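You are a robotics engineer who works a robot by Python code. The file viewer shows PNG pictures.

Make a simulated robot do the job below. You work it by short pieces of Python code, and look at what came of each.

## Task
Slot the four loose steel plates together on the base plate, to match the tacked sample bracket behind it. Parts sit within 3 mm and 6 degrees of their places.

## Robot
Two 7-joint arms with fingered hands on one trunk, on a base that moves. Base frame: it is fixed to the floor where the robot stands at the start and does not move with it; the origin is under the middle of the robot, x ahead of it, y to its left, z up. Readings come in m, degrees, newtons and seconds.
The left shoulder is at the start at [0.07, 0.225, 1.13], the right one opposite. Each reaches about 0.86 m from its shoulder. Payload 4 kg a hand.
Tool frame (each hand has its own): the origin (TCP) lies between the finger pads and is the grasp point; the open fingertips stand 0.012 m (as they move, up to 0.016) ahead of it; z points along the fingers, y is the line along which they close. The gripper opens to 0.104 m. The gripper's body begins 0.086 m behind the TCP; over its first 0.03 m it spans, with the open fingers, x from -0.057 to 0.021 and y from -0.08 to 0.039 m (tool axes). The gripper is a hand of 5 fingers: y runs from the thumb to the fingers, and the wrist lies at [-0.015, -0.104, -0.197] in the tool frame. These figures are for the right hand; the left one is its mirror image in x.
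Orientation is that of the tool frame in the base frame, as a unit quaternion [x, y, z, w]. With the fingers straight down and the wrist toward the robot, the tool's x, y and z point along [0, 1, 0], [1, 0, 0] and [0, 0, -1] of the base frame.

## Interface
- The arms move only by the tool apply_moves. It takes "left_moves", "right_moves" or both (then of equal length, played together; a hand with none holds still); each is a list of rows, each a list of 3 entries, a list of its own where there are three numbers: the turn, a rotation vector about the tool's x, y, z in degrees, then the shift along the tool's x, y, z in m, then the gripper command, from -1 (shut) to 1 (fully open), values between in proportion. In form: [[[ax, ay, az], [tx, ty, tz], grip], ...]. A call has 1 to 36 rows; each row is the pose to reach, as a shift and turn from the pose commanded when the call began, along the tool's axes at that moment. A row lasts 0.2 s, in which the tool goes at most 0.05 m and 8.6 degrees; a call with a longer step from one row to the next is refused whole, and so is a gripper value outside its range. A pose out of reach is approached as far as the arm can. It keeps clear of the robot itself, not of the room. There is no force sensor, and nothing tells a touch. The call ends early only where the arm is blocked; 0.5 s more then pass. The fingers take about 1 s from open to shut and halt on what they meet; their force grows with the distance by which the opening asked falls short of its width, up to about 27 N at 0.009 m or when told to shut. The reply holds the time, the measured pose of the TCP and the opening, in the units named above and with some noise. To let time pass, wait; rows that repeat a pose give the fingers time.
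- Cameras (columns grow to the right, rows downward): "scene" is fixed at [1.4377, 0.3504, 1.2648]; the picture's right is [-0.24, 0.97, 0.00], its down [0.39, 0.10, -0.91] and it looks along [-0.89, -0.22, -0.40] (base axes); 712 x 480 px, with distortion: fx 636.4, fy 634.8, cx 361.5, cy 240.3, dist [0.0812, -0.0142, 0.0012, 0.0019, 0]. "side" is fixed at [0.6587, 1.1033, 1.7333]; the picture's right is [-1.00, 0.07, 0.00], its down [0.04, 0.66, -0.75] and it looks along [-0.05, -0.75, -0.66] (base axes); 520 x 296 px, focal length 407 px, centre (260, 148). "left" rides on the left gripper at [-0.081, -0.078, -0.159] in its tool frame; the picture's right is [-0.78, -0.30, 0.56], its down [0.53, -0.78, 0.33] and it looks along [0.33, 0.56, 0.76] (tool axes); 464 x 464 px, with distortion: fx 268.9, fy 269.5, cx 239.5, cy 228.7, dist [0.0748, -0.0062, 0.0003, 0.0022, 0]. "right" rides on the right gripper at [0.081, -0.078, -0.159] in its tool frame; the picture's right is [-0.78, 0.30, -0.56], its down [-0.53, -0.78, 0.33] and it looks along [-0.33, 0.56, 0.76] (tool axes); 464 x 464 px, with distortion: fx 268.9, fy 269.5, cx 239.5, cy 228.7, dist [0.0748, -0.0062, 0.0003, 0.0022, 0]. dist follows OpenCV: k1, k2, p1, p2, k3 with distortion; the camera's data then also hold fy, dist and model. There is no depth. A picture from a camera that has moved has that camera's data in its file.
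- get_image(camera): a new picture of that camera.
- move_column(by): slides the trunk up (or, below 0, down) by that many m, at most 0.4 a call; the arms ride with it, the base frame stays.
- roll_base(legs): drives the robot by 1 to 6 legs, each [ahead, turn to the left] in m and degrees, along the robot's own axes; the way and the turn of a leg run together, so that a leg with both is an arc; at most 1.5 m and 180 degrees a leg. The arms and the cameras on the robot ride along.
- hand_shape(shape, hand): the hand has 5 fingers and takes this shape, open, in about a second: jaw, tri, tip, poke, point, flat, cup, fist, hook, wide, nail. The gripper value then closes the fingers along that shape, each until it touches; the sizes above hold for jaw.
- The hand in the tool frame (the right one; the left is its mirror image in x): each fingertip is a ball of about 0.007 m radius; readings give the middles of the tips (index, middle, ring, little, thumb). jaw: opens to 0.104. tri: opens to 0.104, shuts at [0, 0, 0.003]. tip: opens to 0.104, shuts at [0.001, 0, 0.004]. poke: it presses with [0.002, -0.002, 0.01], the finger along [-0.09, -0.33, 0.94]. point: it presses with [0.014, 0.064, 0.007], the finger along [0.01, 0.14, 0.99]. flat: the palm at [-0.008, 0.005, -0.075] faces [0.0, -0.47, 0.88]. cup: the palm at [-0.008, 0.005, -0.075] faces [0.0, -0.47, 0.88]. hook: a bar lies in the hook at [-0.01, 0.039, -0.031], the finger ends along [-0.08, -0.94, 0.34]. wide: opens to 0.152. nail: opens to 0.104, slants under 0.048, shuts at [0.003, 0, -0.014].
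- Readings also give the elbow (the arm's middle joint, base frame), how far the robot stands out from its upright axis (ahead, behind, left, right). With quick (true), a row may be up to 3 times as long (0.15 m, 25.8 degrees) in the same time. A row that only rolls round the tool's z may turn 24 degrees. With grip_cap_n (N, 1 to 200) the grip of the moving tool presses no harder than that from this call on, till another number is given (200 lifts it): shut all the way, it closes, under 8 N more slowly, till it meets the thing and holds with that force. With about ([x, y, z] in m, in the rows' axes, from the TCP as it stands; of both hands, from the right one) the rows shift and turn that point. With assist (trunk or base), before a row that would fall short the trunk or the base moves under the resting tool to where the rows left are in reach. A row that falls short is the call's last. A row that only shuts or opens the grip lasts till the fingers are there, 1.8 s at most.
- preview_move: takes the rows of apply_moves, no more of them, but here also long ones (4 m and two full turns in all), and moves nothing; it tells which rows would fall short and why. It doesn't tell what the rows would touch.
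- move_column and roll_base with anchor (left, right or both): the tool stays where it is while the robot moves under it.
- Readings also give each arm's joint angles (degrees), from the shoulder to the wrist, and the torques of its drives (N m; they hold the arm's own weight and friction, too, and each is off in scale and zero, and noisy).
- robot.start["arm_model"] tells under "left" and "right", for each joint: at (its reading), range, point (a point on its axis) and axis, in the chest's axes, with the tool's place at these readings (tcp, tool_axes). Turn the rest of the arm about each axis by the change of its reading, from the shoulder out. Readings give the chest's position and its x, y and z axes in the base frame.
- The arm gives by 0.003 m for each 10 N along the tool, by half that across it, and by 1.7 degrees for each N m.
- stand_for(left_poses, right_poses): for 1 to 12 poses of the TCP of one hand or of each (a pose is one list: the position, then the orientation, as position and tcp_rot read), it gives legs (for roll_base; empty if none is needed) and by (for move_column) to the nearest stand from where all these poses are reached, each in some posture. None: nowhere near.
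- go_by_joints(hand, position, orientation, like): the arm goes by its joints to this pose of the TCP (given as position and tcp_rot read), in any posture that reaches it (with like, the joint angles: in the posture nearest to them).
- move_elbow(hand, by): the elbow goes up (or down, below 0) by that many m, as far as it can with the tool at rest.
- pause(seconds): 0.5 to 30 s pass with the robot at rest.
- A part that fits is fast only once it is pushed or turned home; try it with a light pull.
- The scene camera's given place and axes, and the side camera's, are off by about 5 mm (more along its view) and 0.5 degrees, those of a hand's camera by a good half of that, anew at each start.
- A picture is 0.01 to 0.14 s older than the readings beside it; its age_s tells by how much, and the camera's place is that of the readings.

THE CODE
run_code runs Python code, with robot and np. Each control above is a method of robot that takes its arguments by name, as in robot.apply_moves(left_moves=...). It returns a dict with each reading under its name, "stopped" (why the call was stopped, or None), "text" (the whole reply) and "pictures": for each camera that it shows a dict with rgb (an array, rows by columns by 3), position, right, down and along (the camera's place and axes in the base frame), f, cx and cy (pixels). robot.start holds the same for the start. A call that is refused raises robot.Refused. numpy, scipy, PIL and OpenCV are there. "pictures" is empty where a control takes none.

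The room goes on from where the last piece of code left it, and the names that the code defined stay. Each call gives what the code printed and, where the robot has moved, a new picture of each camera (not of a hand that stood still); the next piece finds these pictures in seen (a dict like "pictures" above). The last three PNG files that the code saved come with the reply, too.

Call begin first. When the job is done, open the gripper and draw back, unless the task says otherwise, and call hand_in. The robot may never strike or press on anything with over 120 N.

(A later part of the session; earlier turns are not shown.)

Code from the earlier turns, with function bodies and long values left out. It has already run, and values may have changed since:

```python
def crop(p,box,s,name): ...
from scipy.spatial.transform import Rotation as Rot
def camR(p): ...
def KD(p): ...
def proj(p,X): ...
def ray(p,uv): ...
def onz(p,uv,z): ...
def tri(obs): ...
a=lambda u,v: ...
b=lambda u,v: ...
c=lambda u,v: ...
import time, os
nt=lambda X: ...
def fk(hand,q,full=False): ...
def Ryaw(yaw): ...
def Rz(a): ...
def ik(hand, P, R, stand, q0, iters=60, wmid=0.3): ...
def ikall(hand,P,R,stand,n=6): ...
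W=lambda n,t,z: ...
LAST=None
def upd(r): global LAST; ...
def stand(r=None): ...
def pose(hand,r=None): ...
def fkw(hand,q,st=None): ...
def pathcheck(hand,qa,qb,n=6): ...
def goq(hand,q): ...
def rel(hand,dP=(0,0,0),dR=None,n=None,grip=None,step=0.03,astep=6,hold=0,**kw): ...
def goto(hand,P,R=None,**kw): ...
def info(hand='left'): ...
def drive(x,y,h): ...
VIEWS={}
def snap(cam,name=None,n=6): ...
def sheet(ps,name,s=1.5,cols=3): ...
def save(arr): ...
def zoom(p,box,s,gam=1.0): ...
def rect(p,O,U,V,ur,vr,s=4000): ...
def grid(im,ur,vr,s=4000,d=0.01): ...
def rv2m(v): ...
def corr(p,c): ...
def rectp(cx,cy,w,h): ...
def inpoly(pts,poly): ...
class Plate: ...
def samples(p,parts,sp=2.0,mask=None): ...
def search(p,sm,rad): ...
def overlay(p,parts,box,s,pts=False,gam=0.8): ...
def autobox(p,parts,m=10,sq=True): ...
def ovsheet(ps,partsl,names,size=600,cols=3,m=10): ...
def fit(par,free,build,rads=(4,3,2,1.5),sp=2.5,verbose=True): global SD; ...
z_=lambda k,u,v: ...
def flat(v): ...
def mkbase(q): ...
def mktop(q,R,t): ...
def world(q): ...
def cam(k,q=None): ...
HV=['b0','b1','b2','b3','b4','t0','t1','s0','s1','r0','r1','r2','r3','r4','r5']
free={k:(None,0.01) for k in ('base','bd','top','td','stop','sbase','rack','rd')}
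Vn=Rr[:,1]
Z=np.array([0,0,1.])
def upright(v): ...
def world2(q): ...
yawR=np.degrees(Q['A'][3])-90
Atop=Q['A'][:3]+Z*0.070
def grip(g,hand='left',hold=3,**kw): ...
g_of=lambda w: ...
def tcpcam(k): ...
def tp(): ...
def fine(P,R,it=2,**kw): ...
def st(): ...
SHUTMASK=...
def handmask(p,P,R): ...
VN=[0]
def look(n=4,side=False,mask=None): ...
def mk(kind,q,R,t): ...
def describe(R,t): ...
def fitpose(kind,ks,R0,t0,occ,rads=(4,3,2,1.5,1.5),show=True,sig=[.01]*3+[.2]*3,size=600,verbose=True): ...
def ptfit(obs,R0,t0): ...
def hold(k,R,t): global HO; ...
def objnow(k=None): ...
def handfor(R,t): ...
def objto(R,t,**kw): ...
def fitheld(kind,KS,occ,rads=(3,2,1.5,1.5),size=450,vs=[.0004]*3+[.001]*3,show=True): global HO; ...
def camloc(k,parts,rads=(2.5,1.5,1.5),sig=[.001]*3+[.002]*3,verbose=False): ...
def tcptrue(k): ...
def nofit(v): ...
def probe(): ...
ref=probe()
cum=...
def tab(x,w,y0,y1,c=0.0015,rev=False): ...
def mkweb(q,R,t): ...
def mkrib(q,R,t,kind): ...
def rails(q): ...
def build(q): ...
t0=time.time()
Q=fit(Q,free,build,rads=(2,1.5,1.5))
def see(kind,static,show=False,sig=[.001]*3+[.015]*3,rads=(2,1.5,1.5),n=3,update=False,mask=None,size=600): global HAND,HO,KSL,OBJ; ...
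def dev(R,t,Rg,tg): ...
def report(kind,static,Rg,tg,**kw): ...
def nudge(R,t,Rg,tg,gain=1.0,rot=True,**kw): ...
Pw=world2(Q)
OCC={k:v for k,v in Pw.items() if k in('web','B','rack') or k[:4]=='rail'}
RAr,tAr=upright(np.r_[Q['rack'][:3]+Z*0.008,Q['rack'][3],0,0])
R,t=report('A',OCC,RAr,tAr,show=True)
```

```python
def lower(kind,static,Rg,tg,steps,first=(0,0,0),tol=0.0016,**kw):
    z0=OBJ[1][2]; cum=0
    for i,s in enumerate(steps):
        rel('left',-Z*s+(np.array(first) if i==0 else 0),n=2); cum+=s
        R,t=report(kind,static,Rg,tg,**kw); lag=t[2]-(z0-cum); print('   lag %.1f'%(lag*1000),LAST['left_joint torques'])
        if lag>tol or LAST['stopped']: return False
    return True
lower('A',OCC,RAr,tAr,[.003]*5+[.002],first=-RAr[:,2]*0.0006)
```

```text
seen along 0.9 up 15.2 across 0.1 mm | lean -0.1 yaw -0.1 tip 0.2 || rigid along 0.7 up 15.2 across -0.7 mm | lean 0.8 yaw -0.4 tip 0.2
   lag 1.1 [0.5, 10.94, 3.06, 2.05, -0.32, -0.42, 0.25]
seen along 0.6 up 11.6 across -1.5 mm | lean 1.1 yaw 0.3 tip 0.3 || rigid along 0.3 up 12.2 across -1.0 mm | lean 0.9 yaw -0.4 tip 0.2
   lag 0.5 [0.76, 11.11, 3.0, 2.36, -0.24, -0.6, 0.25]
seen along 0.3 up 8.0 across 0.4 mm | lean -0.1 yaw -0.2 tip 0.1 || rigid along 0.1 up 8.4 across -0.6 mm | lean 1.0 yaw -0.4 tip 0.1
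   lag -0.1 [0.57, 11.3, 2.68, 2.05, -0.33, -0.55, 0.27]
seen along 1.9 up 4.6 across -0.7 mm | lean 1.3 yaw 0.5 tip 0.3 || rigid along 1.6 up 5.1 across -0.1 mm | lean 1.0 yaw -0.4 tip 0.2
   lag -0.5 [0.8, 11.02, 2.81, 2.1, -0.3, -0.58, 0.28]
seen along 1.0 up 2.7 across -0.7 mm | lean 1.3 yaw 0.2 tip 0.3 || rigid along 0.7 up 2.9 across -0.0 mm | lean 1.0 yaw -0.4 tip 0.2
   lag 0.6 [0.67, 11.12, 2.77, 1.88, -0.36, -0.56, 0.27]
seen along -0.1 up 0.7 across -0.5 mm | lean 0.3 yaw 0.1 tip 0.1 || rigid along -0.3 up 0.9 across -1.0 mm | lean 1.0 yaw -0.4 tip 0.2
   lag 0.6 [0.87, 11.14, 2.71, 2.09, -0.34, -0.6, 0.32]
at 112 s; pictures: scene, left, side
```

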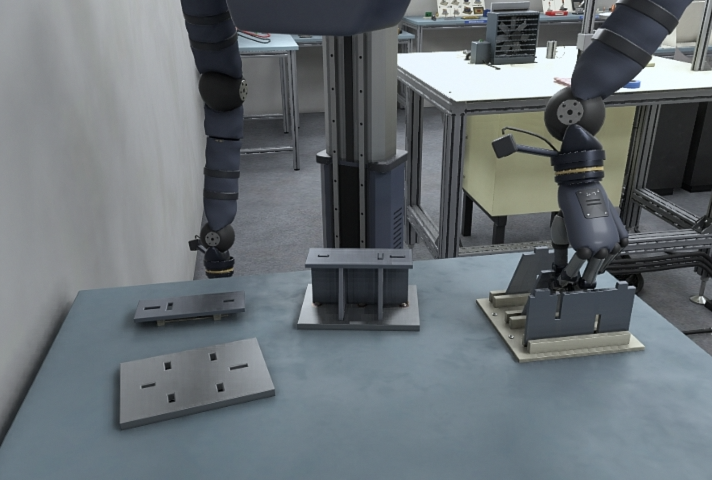

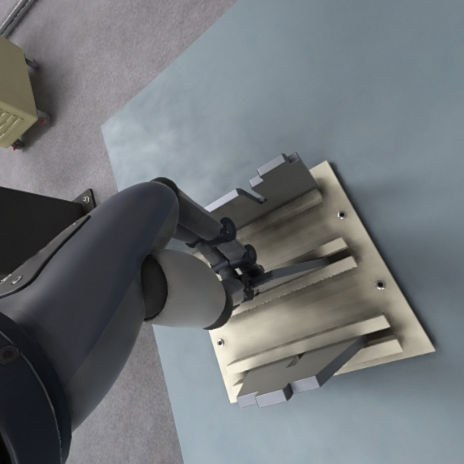

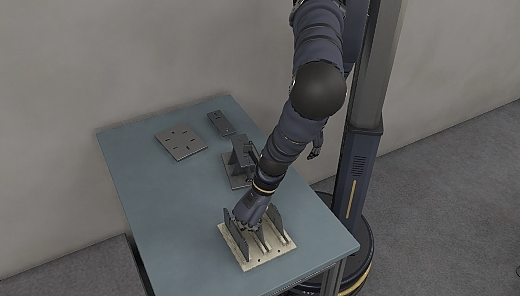

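```python
rel('left',-Z*0.001,n=1)
for w in (0.006,0.012,0.018):
    r=grip(g_of(w),hold=4); print(w,r['left_grip_width'],r['left_fingertips'][:2],r['left_fingertips'][4],r['left_joint torques'])
    R,t=report('A',OCC,RAr,tAr,sig=[.002]*3+[.06]*3,rads=(3,2,1.5),show=(w>0.01))
```

```text
0.006 0.0049 [[-0.0091, 0.0092, 0.0047], [0.0087, 0.0099, 0.0035]] [0.0, -0.0108, 0.0026] [1.1, 11.51, 2.47, 2.24, -0.15, -0.4, 0.22]
seen along 1.3 up 0.4 across -1.2 mm | lean 2.1 yaw -0.5 tip 1.0 || rigid along 0.6 up -0.6 across -0.3 mm | lean 0.9 yaw -0.4 tip 0.1
0.012 0.0133 [[-0.0081, 0.0125, 0.0045], [0.009, 0.0126, 0.0034]] [-0.0003, -0.0138, 0.0033] [0.43, 11.52, 2.14, 2.44, -0.08, -0.38, 0.21]
seen along 1.5 up 1.5 across 1.1 mm | lean 0.9 yaw -2.7 tip 1.8 || rigid along 0.6 up -1.3 across 0.2 mm | lean 0.9 yaw -0.4 tip 0.1
0.018 0.0183 [[-0.0086, 0.0166, 0.0043], [0.0088, 0.0181, 0.0034]] [-0.0005, -0.0219, 0.0035] [1.72, 11.74, 3.56, 1.32, -0.48, -0.91, 0.25]
seen along 1.6 up -0.8 across -1.0 mm | lean 0.9 yaw 1.6 tip -0.0 || rigid along 0.5 up -0.4 across -1.8 mm | lean 1.0 yaw -0.4 tip 0.1
at 117 s; pictures: scene, left, side, p31.png, p32.png
```

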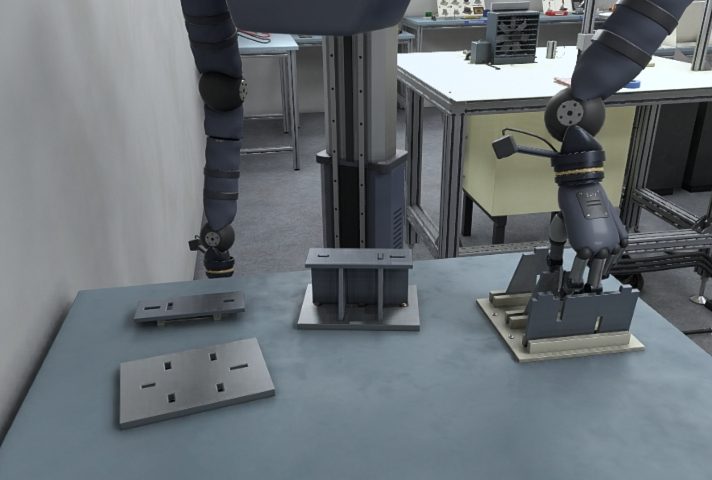

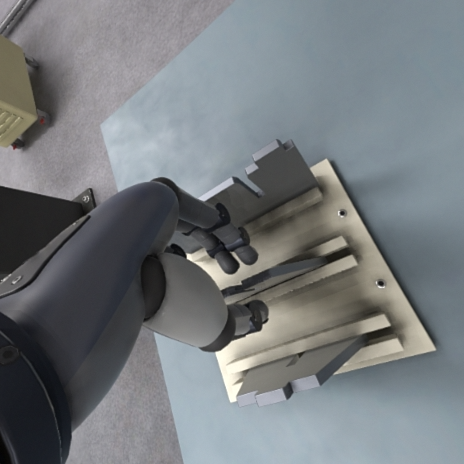

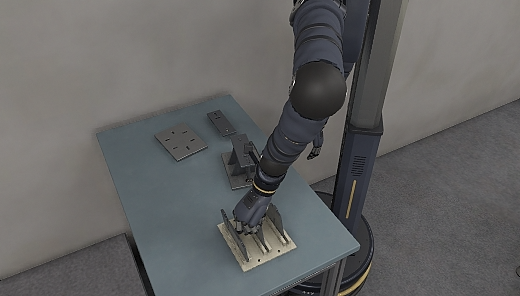

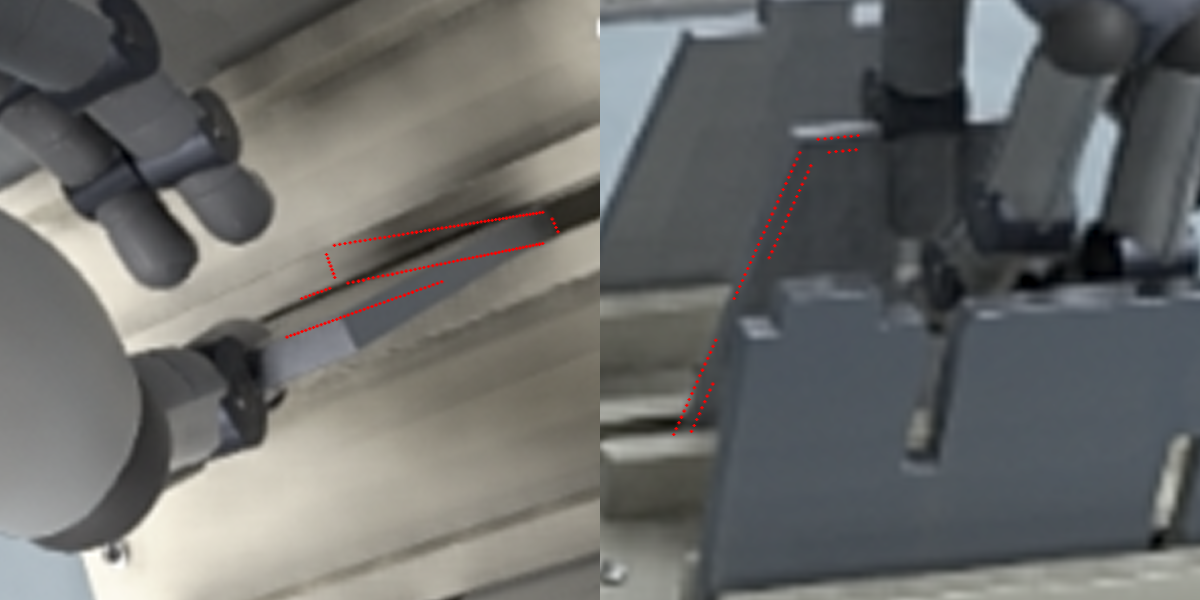

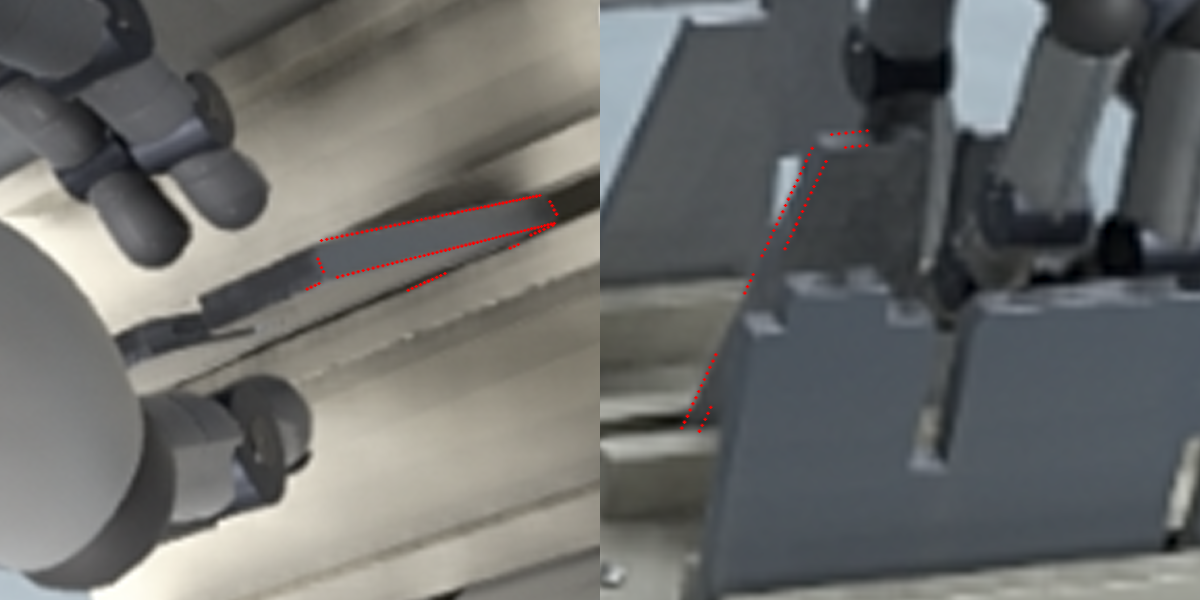

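```python
nR=np.array([np.cos(np.radians(yawR)),np.sin(np.radians(yawR)),0])
rel('left',-nR*0.007+Z*0.003,n=4)
rel('left',Z*0.035,n=6)
goto('left',Atop+Z*0.05,Ryaw(yawR),step=0.01,astep=3); info()
MIDMASK=[(0,270),(60,228),(110,188),(165,172),(222,196),(250,224),(260,250),(240,275),(215,275),(235,298),(268,296),(274,325),(250,345),(215,362),(140,335),(75,435),(70,464),(0,464)]
def refit_rack(names,ks):
    for k in ks:
        if VIEWS[k]['cam']=='left': Q['v_'+k]=np.zeros(6)
    global Q_
    fr={k:(None,[.003]*3+[.03]*3) for k in names}; fr.update({'v_'+k:(0,[.0008]*3+[.0012]*3) for k in ks if VIEWS[k]['cam']=='left'})
    def b(q):
        P={k:v for k,v in world2(q).items() if k in names or k[:4] in('rail','rack')}; return [(cam(k,q),P) for k in ks]
    Q.update(fit(Q,fr,b,rads=(3,2,1.5,1.5)))
    for k in names: print(k,dev(*upright(Q[k]),*upright(np.r_[Q['rack'][:3]+Z*0.008+Vn*{'web':-.06,'A':0,'B':.06}[k],Q['rack'][3],0,0])))
    bb=b(Q); ovsheet([x[0] for x in bb],[x[1] for x in bb],names,size=700)
ks=look(mask=MIDMASK); refit_rack(['web','A','B'],ks)
```

```text
left p [0.6212 0.4169 0.9345] nt [0.7379 0.123 ] yaw 24.3 z [ 0.002 -0.001 -1.   ] q [36.7, 105.7, -118.5, 135.5, -28.4, -55.4, 139.7] elb [0.67 0.29 1.4 ] w 0.0175
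n 1784 wrms 0.26 inl 0.91
web along -0.0 up -3.4 across 2.0 mm | lean 1.7 yaw 0.4 tip 0.5
A along 1.4 up -1.0 across 0.9 mm | lean -0.3 yaw 0.0 tip -0.1
B along 0.1 up -0.9 across -0.5 mm | lean 0.6 yaw 0.1 tip 0.4
at 122 s; pictures: scene, left, side, p33.png
```

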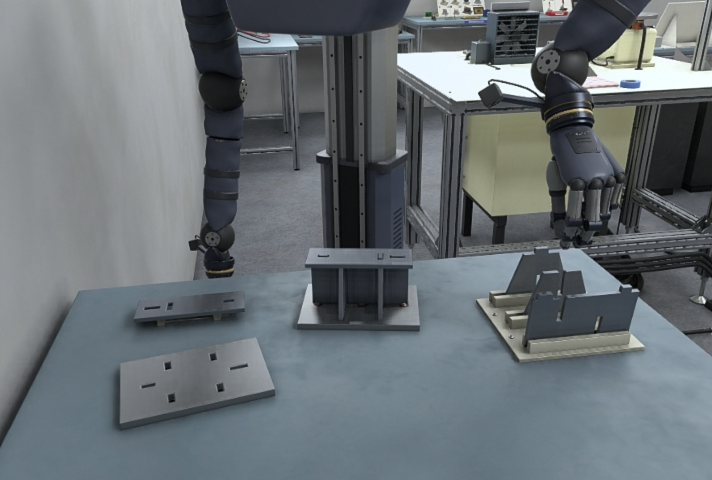

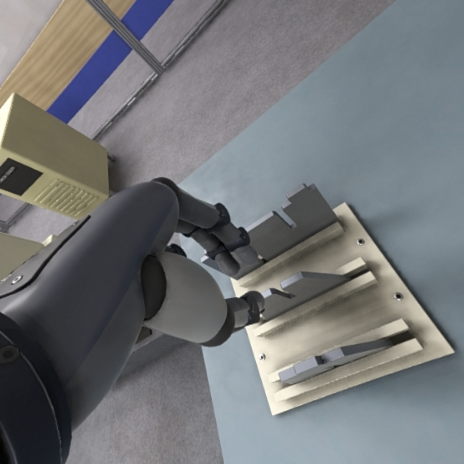

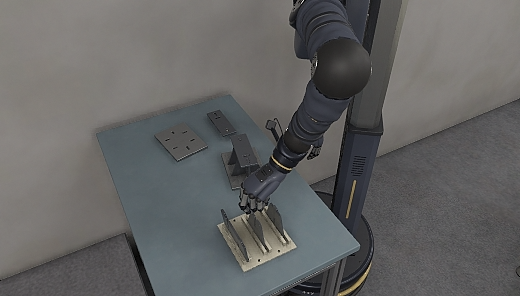

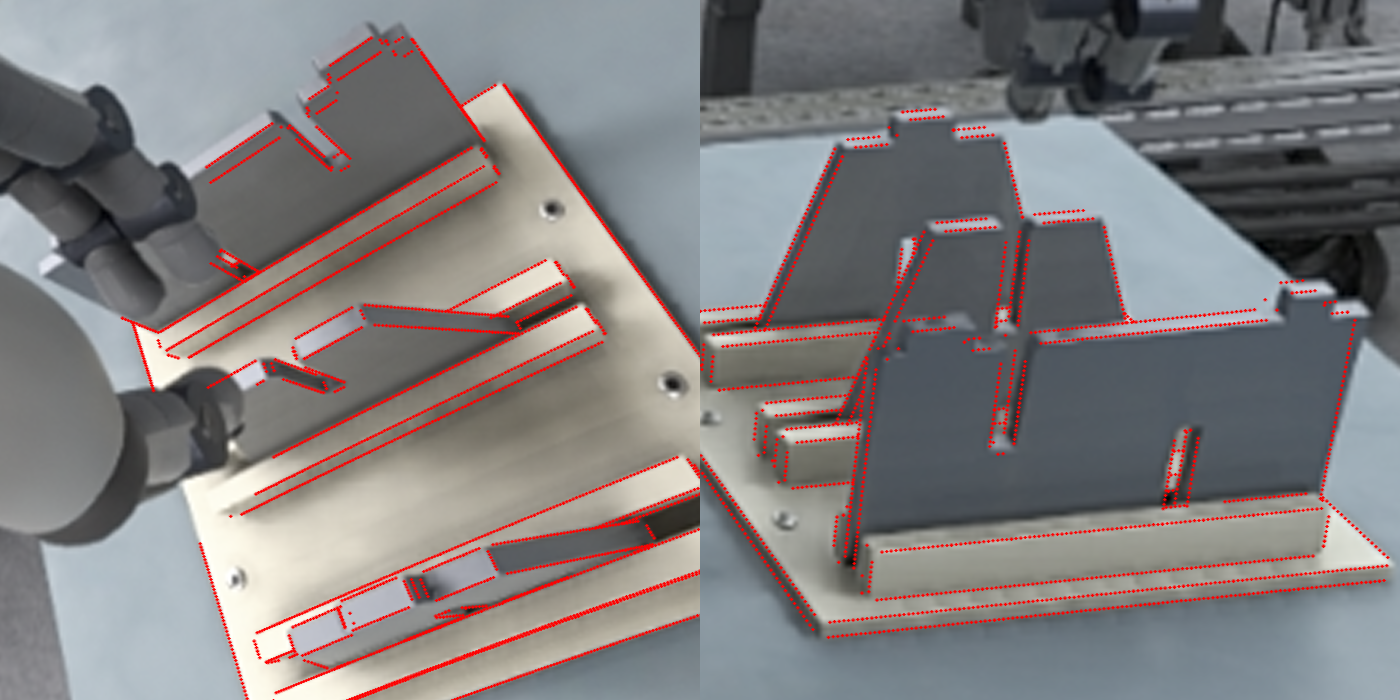

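```python
Q['web'][4]=np.radians(7); Q['web'][:3]=Q['rack'][:3]+Z*0.008-Vn*0.06
refit_rack(['web','A','B'],ks)
def rackparts(names): return {k:v for k,v in world2(Q).items() if k in names or k[:4] in('rail','rack')}
def handloc(static,mask=MIDMASK):
    global HAND
    p=snap('left','tmp',2); p['masks']=[mask]; camloc('tmp',static); HAND=tcptrue('tmp'); return HAND
def handto(P,R,static,mask=MIDMASK,gain=1.0,**kw):
    p,r=HAND; rel('left',(P-p)*np.array([gain,gain,1]),rv2m(Rot.from_matrix(R@r.T).as_rotvec()*gain),**kw)
    p,r=handloc(static,mask); print('hand err (tool axes) mm',(R.T@(p-P)*1000).round(1),'deg',Rot.from_matrix(R.T@r).as_rotvec(degrees=True).round(1))
RA,tA=upright(Q['A']); G=tA+RA@np.array([0.017,0.0555,0]); stat=rackparts(['web','A','B'])
grip(g_of(0.026)); handloc(stat)
handto(G+Z*0.032,Ryaw(yawR),stat,step=0.01)
handto(G+Z*0.010,Ryaw(yawR),stat,step=0.006)
handto(G,Ryaw(yawR),stat,step=0.004)
```

```text
n 1849 wrms 0.25 inl 0.93
web along -0.2 up -0.9 across 0.1 mm | lean 6.5 yaw -0.1 tip 0.1
A along 1.4 up -1.0 across 1.0 mm | lean -0.4 yaw -0.0 tip -0.1
B along -0.0 up -0.9 across -0.2 mm | lean 0.3 yaw -0.0 tip 0.3
hand err (tool axes) mm [-1.   1.8  0.5] deg [-0.1 -0.2 -0.1]
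hand err (tool axes) mm [ 1.3 -0.7 -1.8] deg [-0.1  0.2 -0.1]
hand err (tool axes) mm [-1.   0.8  0.4] deg [-0.1  0.2 -0. ]
at 126 s; pictures: scene, left, side, p34.png
```

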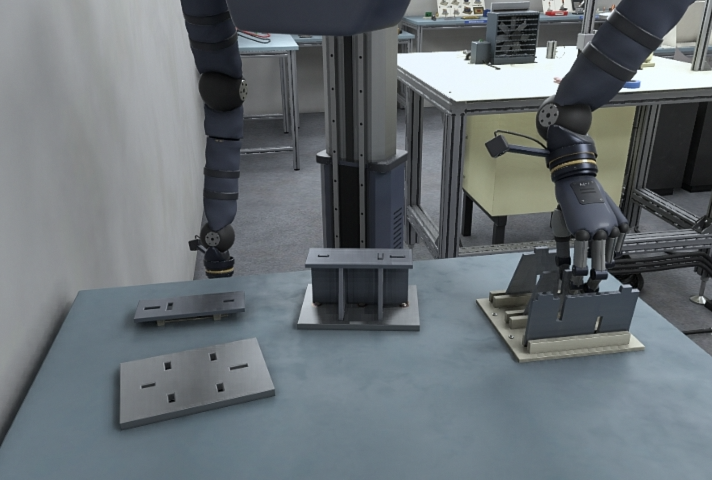

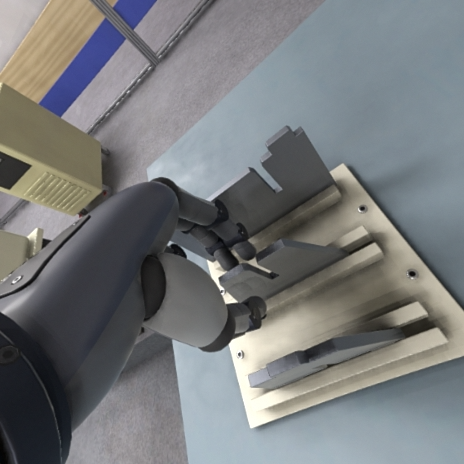

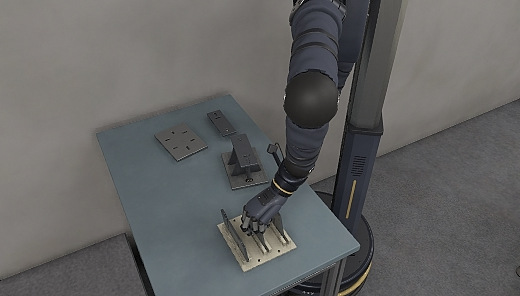

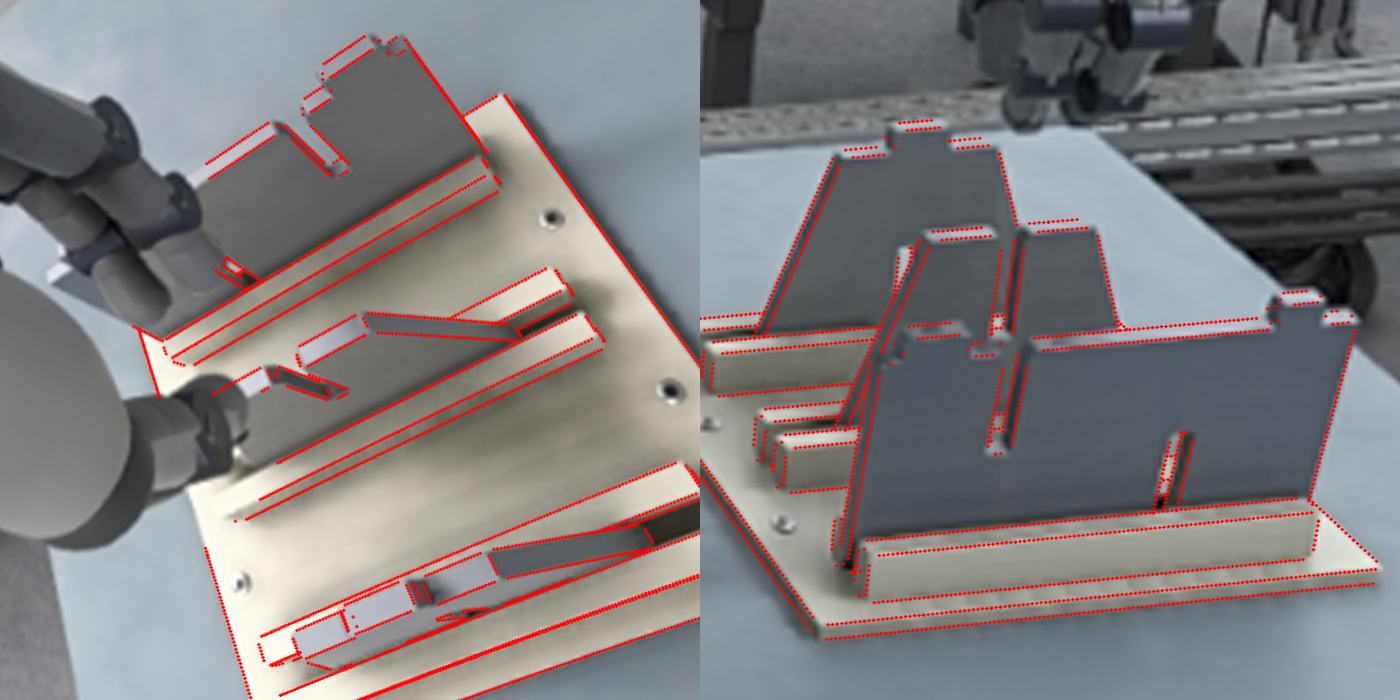

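```python
rel('left',RA[:,0]*0.0015-RA[:,2]*0.0004,n=1)
grip(g_of(0.012)); r=grip(-1,hold=5); print(r['left_grip_width'],r['left_fingertips'])
OCC=rackparts(['web','B'])
P,Rt=handloc(stat,SHUTMASK); HO=(Rt.T@RA,Rt.T@(tA-P))
R,t=report('A',OCC,RA,tA,sig=[.002]*3+[.06]*3,rads=(3,2,1.5),update=True)
rel('left',Z*0.008,n=3); R,t=report('A',OCC,RA,tA,sig=[.002]*3+[.06]*3,rads=(3,2,1.5),update=True)
rel('left',Z*0.016,n=4); R,t=report('A',OCC,RA,tA,sig=[.002]*3+[.06]*3,rads=(3,2,1.5),update=True,show=True);print(LAST['left_grip_width'],LAST['left_fingertips'])
```

```text
0.0009 [[-0.008, 0.0077, 0.0032], [0.0092, 0.0069, 0.0028], [0.025, -0.0053, -0.0656], [0.0375, -0.0056, -0.0703], [0.0, -0.008, 0.0027]]
seen along -0.0 up 0.5 across -0.9 mm | lean 1.5 yaw -0.5 tip 0.6 || rigid along -0.0 up 0.0 across 0.0 mm | lean 0.0 yaw 0.0 tip 0.0
seen along 3.0 up 7.9 across -1.8 mm | lean 1.8 yaw 0.5 tip 2.8 || rigid along 1.0 up 8.9 across -1.1 mm | lean 1.5 yaw -0.5 tip 0.7
seen along 3.5 up 23.0 across -3.7 mm | lean 3.3 yaw 1.1 tip 3.6 || rigid along 2.7 up 23.3 across -3.0 mm | lean 2.3 yaw 0.5 tip 2.5
0.0006 [[-0.0092, 0.0059, 0.0036], [0.0081, 0.0073, 0.0036], [0.025, -0.0053, -0.0656], [0.0375, -0.0056, -0.0703], [0.0, -0.008, 0.0027]]
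at 133 s; pictures: scene, left, side, p35.png
```

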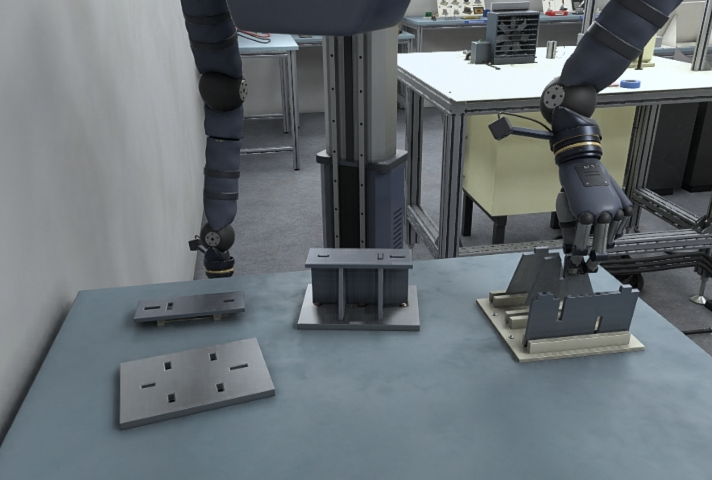

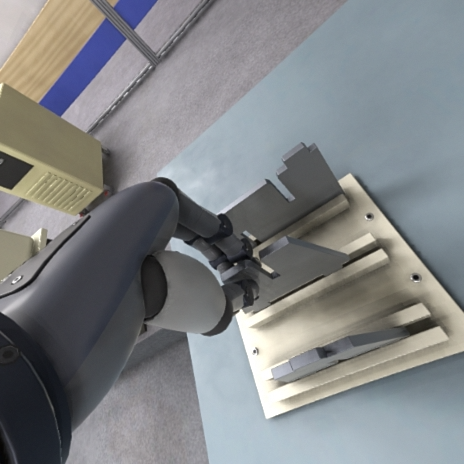

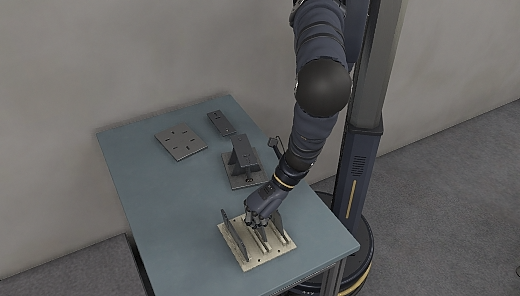

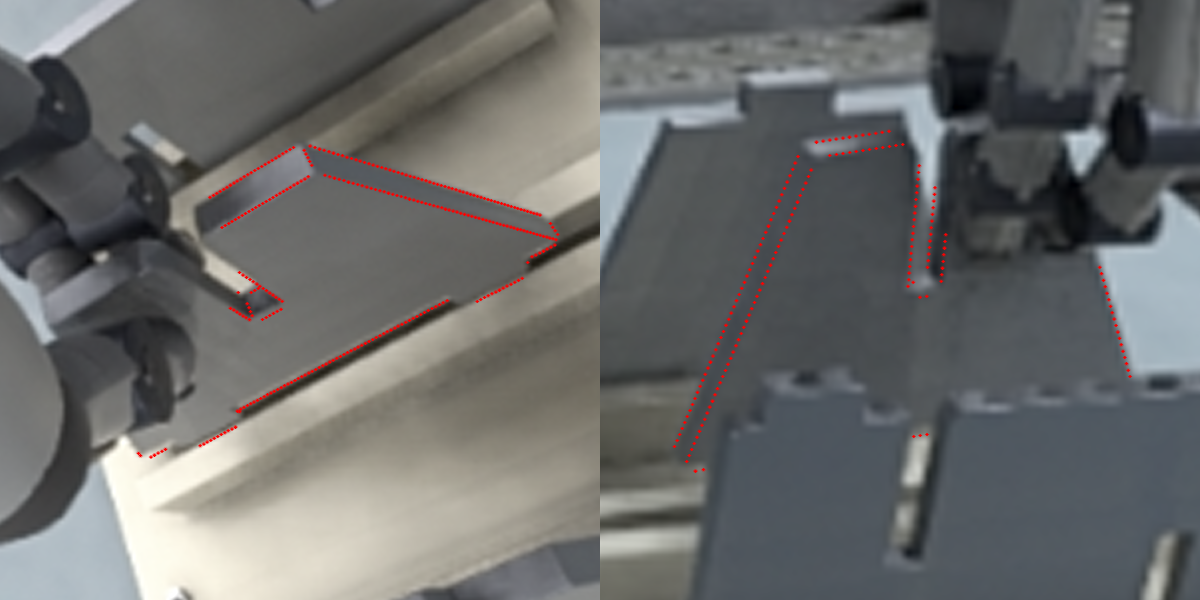

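```python
def inhand():
    R,t=HO; return 'in hand t %s rot %s'%((t*1000).round(1),Rot.from_matrix(R@np.array([[1,0,0],[0,0,1],[0,-1,0.]]).T).as_rotvec(degrees=True).round(1))
print(inhand())
for i in range(2):
    upd(robot.pause(seconds=2)); R,t=report('A',OCC,RA,tA,sig=[.002]*3+[.06]*3,rads=(3,2,1.5),update=True); print(inhand(),LAST['left_grip_width'])
```

```text
in hand t [-14.6  -2.8  55.6] rot [ 2.5  3.5 -1. ]
seen along 0.7 up 23.8 across -4.1 mm | lean 2.9 yaw 0.8 tip 2.7 || rigid along 2.9 up 23.5 across -3.4 mm | lean 3.3 yaw 1.1 tip 3.6
in hand t [-16.8  -3.4  55.3] rot [ 2.1  2.6 -0.8] 0.0002
seen along 0.4 up 24.6 across -3.8 mm | lean 1.3 yaw 1.3 tip 1.7 || rigid along 0.7 up 23.8 across -4.1 mm | lean 2.9 yaw 0.8 tip 2.7
in hand t [-17.1  -3.2  54.5] rot [ 0.5  1.6 -1.2] 0.0006
at 137 s; pictures: scene, side
```

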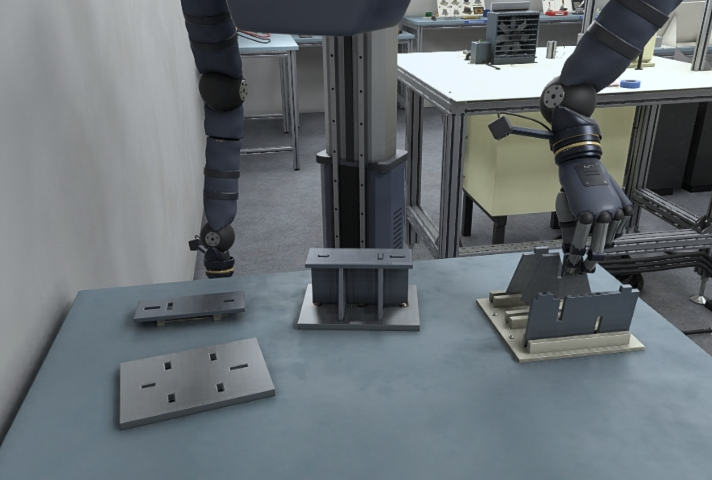

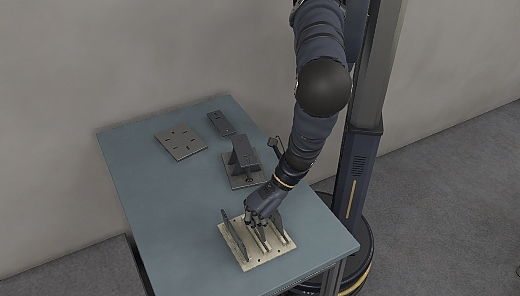

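```python
n=VN[0]; Ls=[VIEWS['L%d'%i] for i in (n-2,n-1,n)]
box=(205,215,365,335)
ims=[zoom(p,box,4,0.8) for p in Ls]
Ss=[zoom(VIEWS['S%d'%i],(520,235,600,295),8,0.7) for i in (n-2,n-1,n)]
save(np.vstack([np.hstack([ims[0],ims[2],128+3*(ims[2]-ims[0])]),np.hstack([Ss[0],Ss[2],128+3*(Ss[2]-Ss[0])])]))
R,t=fitpose('A',KSL,*OBJ,OCC,rads=(2,1.5,1.5,1),size=800); print(dev(R,t,RA,tA))
```

```text
n 345 wrms 0.32 inl 0.74
sd [0.3 0.4 0.4 8.1 6.  9.6]
along 0.3 up 25.8 across -4.1 mm | lean 1.2 yaw 1.2 tip 1.9
at 137 s; pictures: p36.png, p37.png
```

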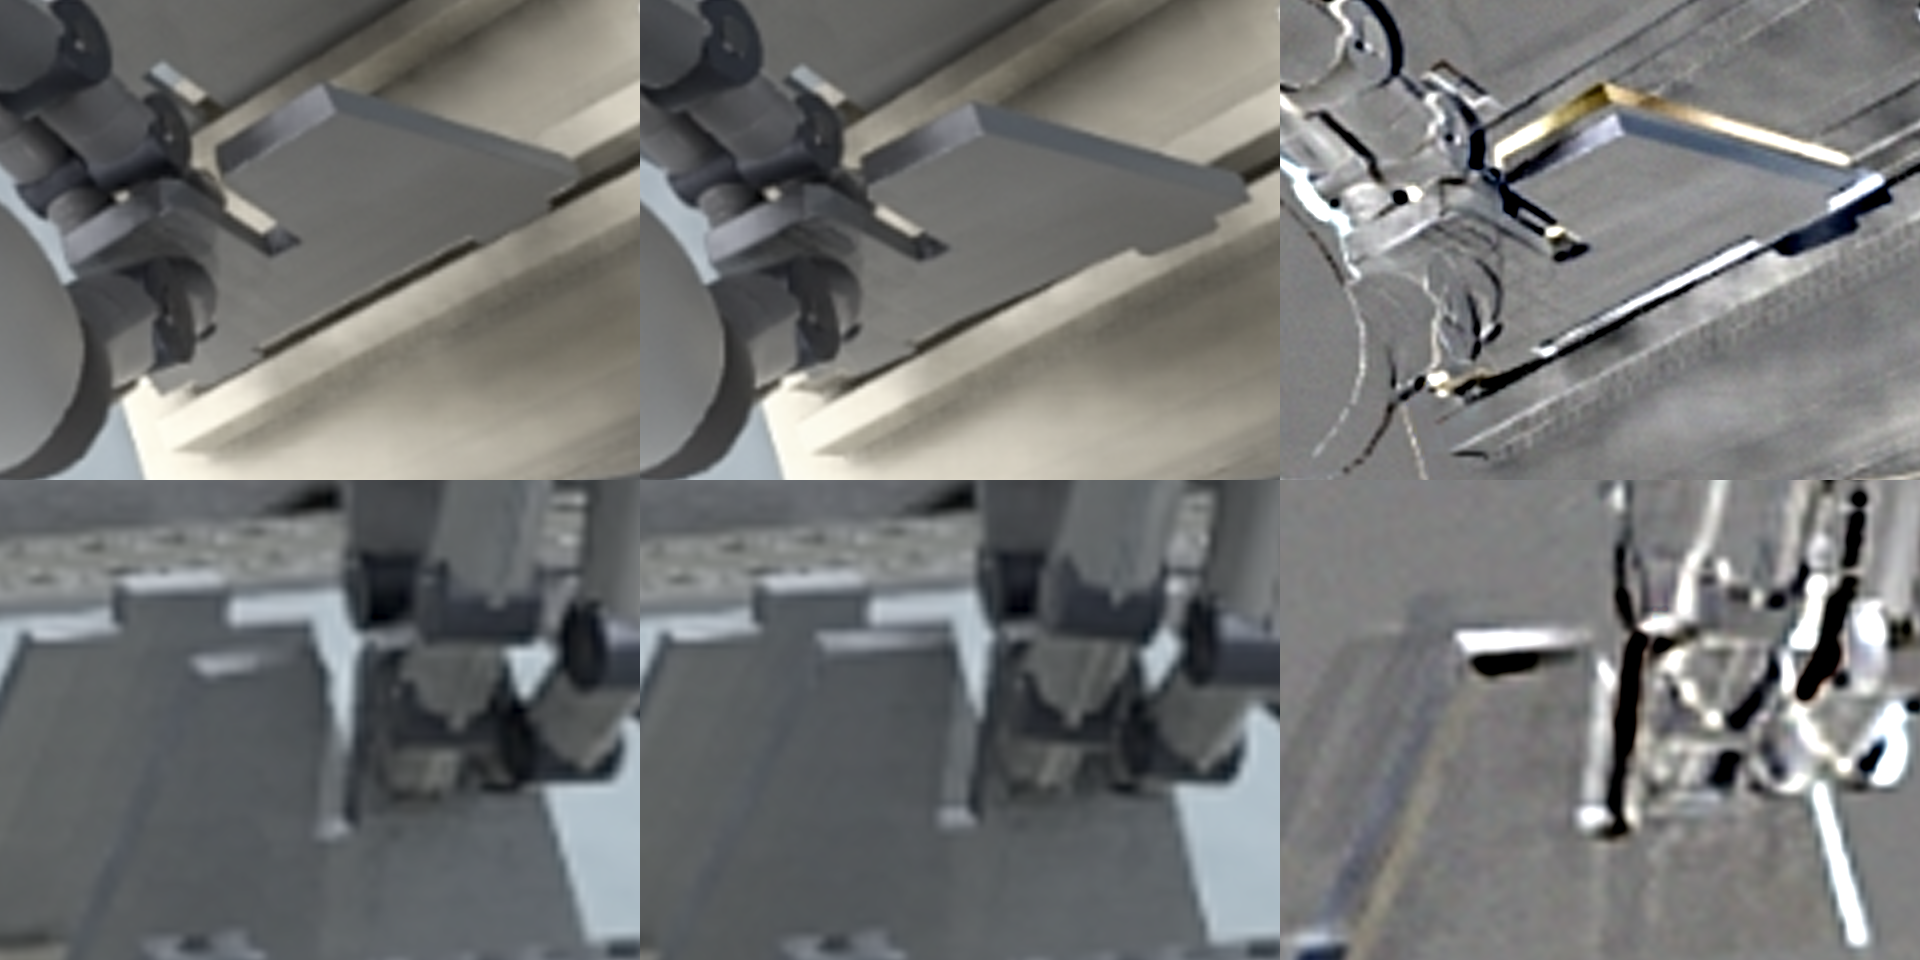

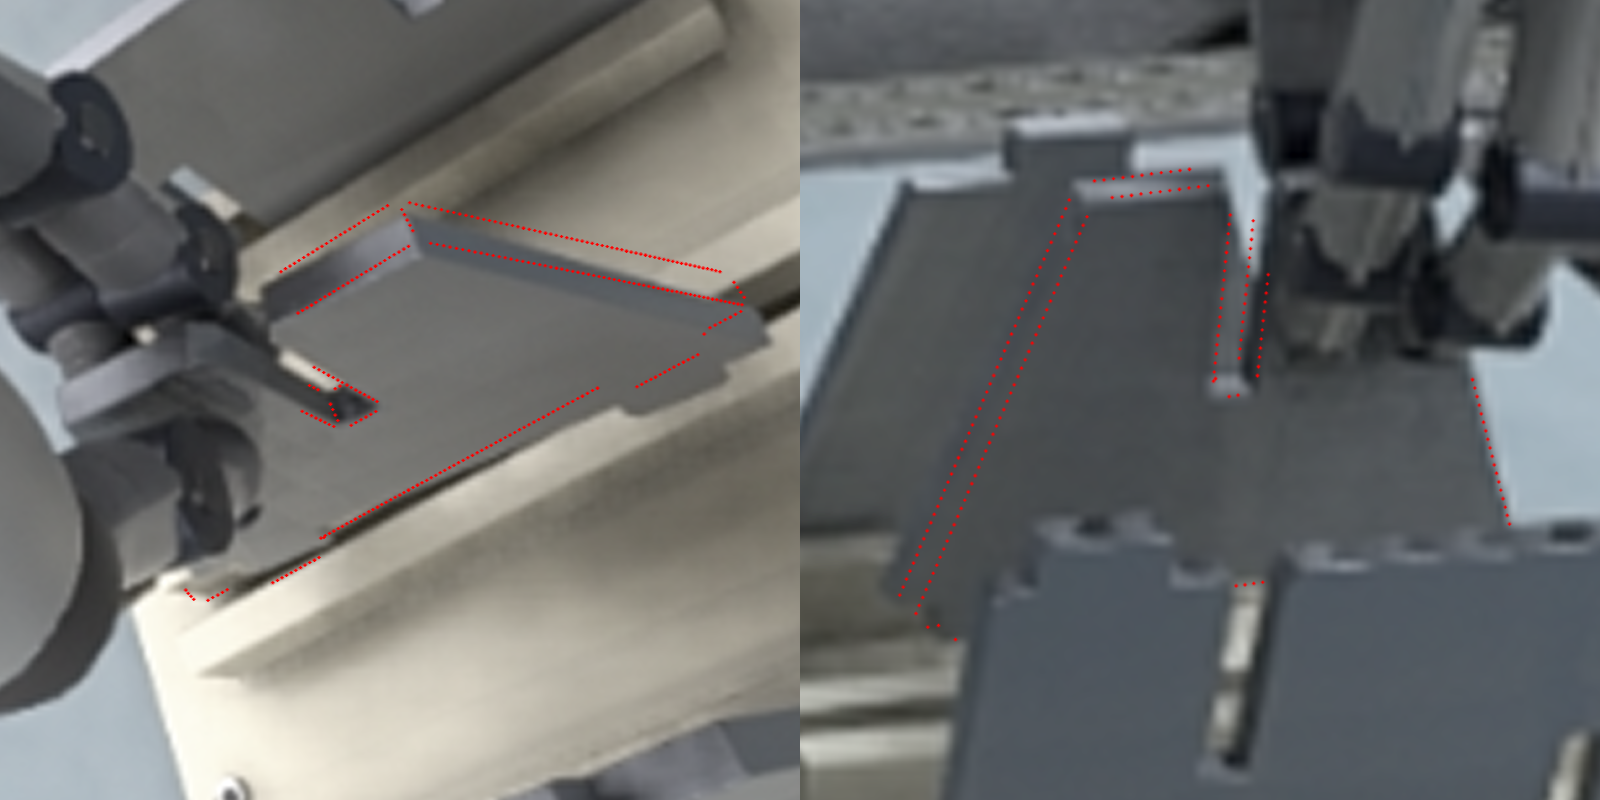

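```python
def robustpose(kind,ks,R0,t0,static,piv,tries=((0,0,0),(0,0,5),(0,0,-5),(5,0,0),(-5,0,0),(0,4,0),(0,-4,0))):
    best=None; Rt=tcpcam(ks[0])[1]
    for tr_ in tries:
        dR=rv2m(Rt@np.radians(tr_)); R,t=fitpose(kind,ks,dR@R0,piv+dR@(t0-piv),static,rads=(4,3,2,1.5),show=False,sig=[.003]*3+[.08]*3,verbose=False)
        s=score(kind,ks,R,t,static)
        if best is None or s>best[0]: best=(s,R,t)
    return best
def score(kind,ks,R,t,static):
    PP={k:nofit(v) for k,v in static.items()}; PP[kind]=mk(kind,Q,R,t); a_=b_=0
    for k in ks:
        c_=cam(k); sm=samples(c_,PP,1.5).get(kind)
        if sm is None: continue
        search(c_,sm,1.5); a_+=(sm['w']*np.exp(-(sm['off']/0.6)**2)).sum(); b_+=np.where(sm['sil'],1,.6).sum()
    return a_/b_
def reacquire(kind,static,Rg,tg,show=False,**kw):
    global HO,OBJ
    R,t,R0,t0=see(kind,static,sig=[.002]*3+[.06]*3,rads=(3,2,1.5),**kw); s=score(kind,KSL,R,t,static)
    s2,R2,t2=robustpose(kind,KSL,R0,t0,static,HAND[0])
    if s2>s: s,R,t=s2,R2,t2
    OBJ=(R,t); P,Rt=HAND; HO=(Rt.T@R,Rt.T@(t-P)); print('score %.2f'%s,dev(R,t,Rg,tg),inhand())
    if show: ovsheet([cam(k) for k in KSL],[dict({k:nofit(v) for k,v in static.items()},**{kind:mk(kind,Q,R,t)})]*2,[kind],size=700)
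    return R,t
reacquire('A',OCC,RA,tA)
for i in range(3):
    upd(robot.pause(seconds=1)); reacquire('A',OCC,RA,tA,show=(i==2)); print(LAST['time'],LAST['left_grip_width'],LAST['left_fingertips'][:2],LAST['left_fingertips'][4])
```

```text
score 0.49 along 0.2 up 24.8 across -5.9 mm | lean 3.5 yaw -3.9 tip 1.4 in hand t [-17.4  -5.3  54.3] rot [2.7 1.3 4. ]
score 0.51 along 1.2 up 24.5 across -4.7 mm | lean 3.3 yaw -1.7 tip 2.3 in hand t [-16.3  -4.1  54.6] rot [2.5 2.2 1.7]
138.4 0.0005 [[-0.0098, 0.006, 0.0041], [0.0098, 0.007, 0.0026]] [-0.0008, -0.0084, 0.0025]
score 0.58 along 0.8 up 23.6 across -3.9 mm | lean 3.5 yaw 0.9 tip 2.7 in hand t [-16.7  -3.2  55.5] rot [ 2.7  2.6 -0.8]
139.4 0.0001 [[-0.0098, 0.006, 0.0041], [0.007, 0.0072, 0.0035]] [-0.0008, -0.0084, 0.0025]
score 0.54 along -0.1 up 24.1 across -4.6 mm | lean 3.2 yaw -1.4 tip 2.0 in hand t [-17.6  -4.   55. ] rot [2.4 1.9 1.4]
140.4 0.0001 [[-0.0098, 0.006, 0.0041], [0.0054, 0.0069, 0.0036]] [-0.0008, -0.0084, 0.0025]
at 140 s; pictures: scene, side, p38.png
```

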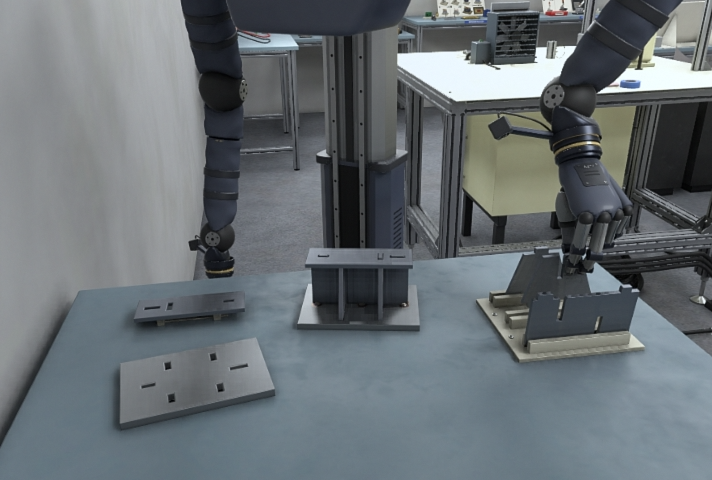

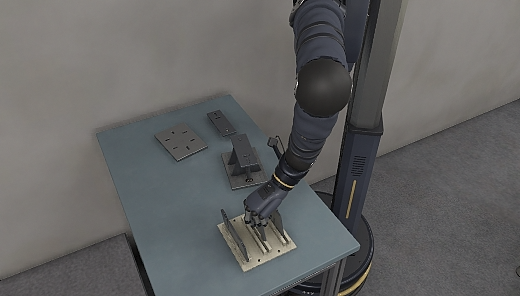

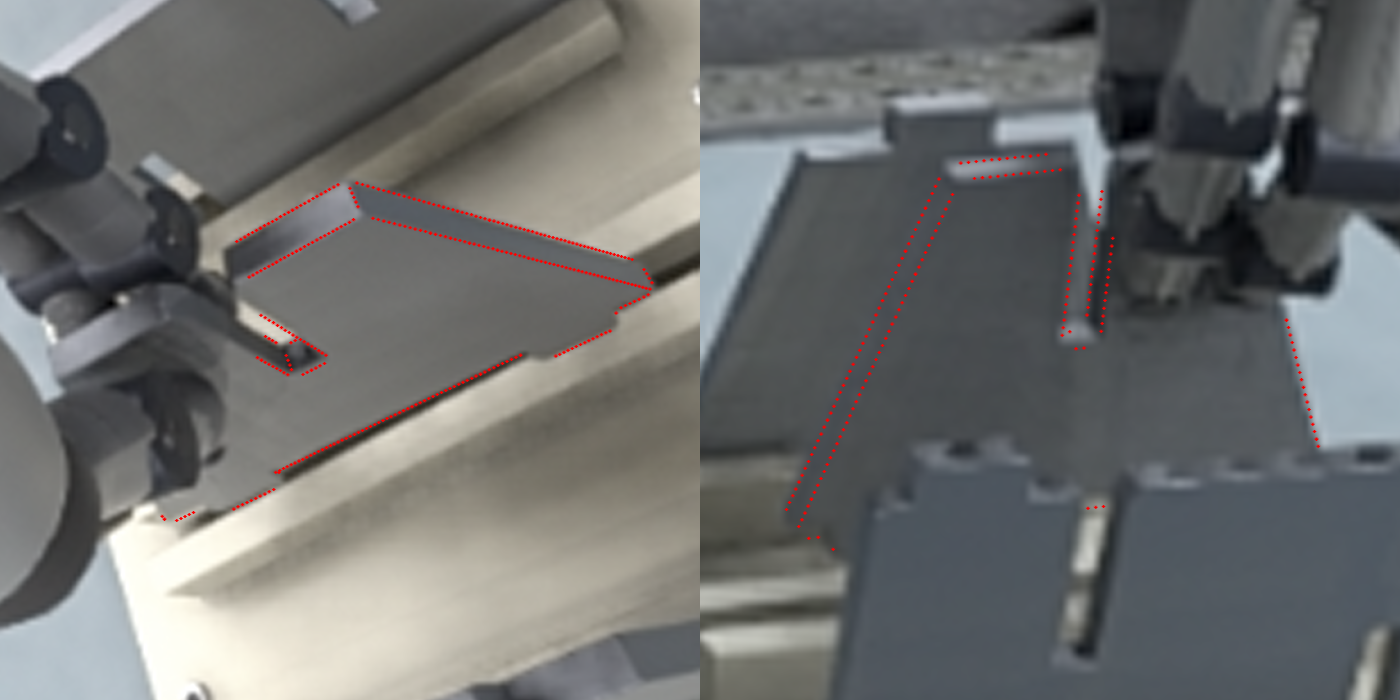

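```python
def quick(kind,static,Rg,tg):
    global HO,OBJ
    R,t,R0,t0=see(kind,static,sig=[.002]*3+[.06]*3,rads=(5,4,3,2,1.5),n=1,update=True); print('%.1f sc %.2f'%(LAST['time'],score(kind,KSL,R,t,static)),inhand(),LAST['left_grip_width'],(np.array(LAST['left_fingertips'])[[0,1,4]]*1000).round(1).tolist()); return R,t
grip(-1,hold=2,grip_cap_n=17)
for i in range(6):
    quick('A',OCC,RA,tA); upd(robot.pause(seconds=0.6))
```

```text
141.2 sc 0.31 in hand t [-17.7  -6.9  52.8] rot [3.2 0.7 1.8] 0.0001 [[-12.7, 3.2, 2.8], [7.5, 7.4, 4.1], [-0.3, -9.8, 2.5]]
141.8 sc 0.30 in hand t [-17.4  -7.   52.8] rot [3.  0.6 1.8] 0.0003 [[-11.7, 2.9, 2.9], [9.0, 6.9, 3.9], [-0.3, -9.8, 2.5]]
142.4 sc 0.30 in hand t [-17.6  -6.8  53. ] rot [3.  0.4 1.5] 0.0004 [[-11.7, 2.9, 2.9], [8.4, 7.3, 2.9], [-0.3, -9.8, 2.5]]
143.0 sc 0.31 in hand t [-17.6  -6.8  53.1] rot [2.8 0.6 1.4] 0.0004 [[-11.7, 2.9, 2.9], [8.4, 7.3, 2.9], [-0.3, -9.8, 2.5]]
143.6 sc 0.31 in hand t [-17.6  -6.8  53.1] rot [2.8 0.6 1.5] 0.0004 [[-11.7, 2.9, 2.9], [8.4, 7.3, 2.9], [-0.3, -9.8, 2.5]]
144.2 sc 0.32 in hand t [-18.4  -6.8  52.6] rot [2.7 0.1 1. ] 0.0007 [[-12.9, 3.0, 2.2], [8.4, 7.3, 2.9], [-0.9, -10.3, 3.0]]
at 145 s; pictures: scene, side
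```

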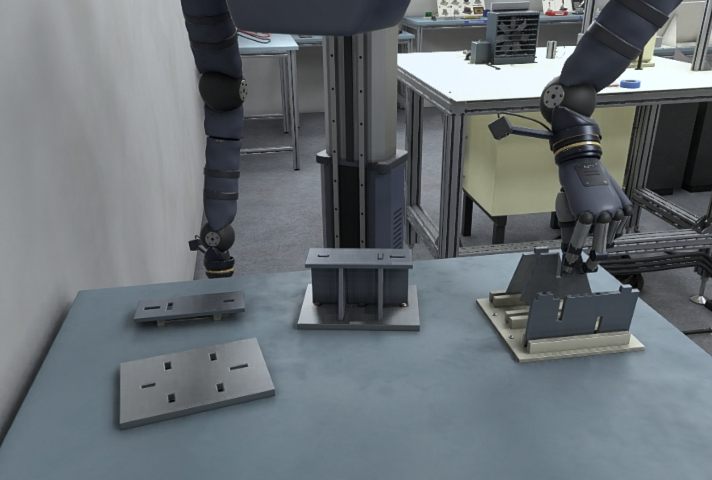

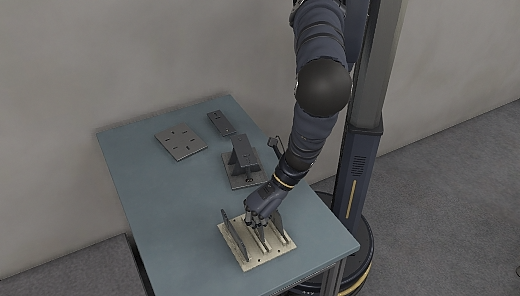

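```python
s,R,t=robustpose('A',KSL,*OBJ,OCC,HAND[0],tries=((0,0,0),(0,0,5),(0,0,10),(0,0,15),(0,0,20),(5,0,10),(-5,0,10)))
OBJ=(R,t); P,Rt=HAND; HO=(Rt.T@R,Rt.T@(t-P)); print(s,inhand(),dev(R,t,RA,tA))
ovsheet([cam(k) for k in KSL],[dict({k:nofit(v) for k,v in OCC.items()},A=mk('A',Q,R,t))]*2,['A'],size=800)
print((((np.array(LAST['left_fingertips'])@Rt.T+P)-t)@R*1000).round(1))
```

```text
0.5299757596827372 in hand t [-17.3  -5.3  54.6] rot [-0.9  1.5  7.2] along 0.2 up 24.5 across -5.9 mm | lean -0.1 yaw -7.2 tip 1.6
[[  6.8  52.1   8.4]
 [ 28.4  50.8   9.9]
 [ 45.2 119.1  -3.8]
 [ 57.6 123.5  -5.6]
 [ 17.   51.3  -6.4]]
at 145 s; pictures: p39.png
```

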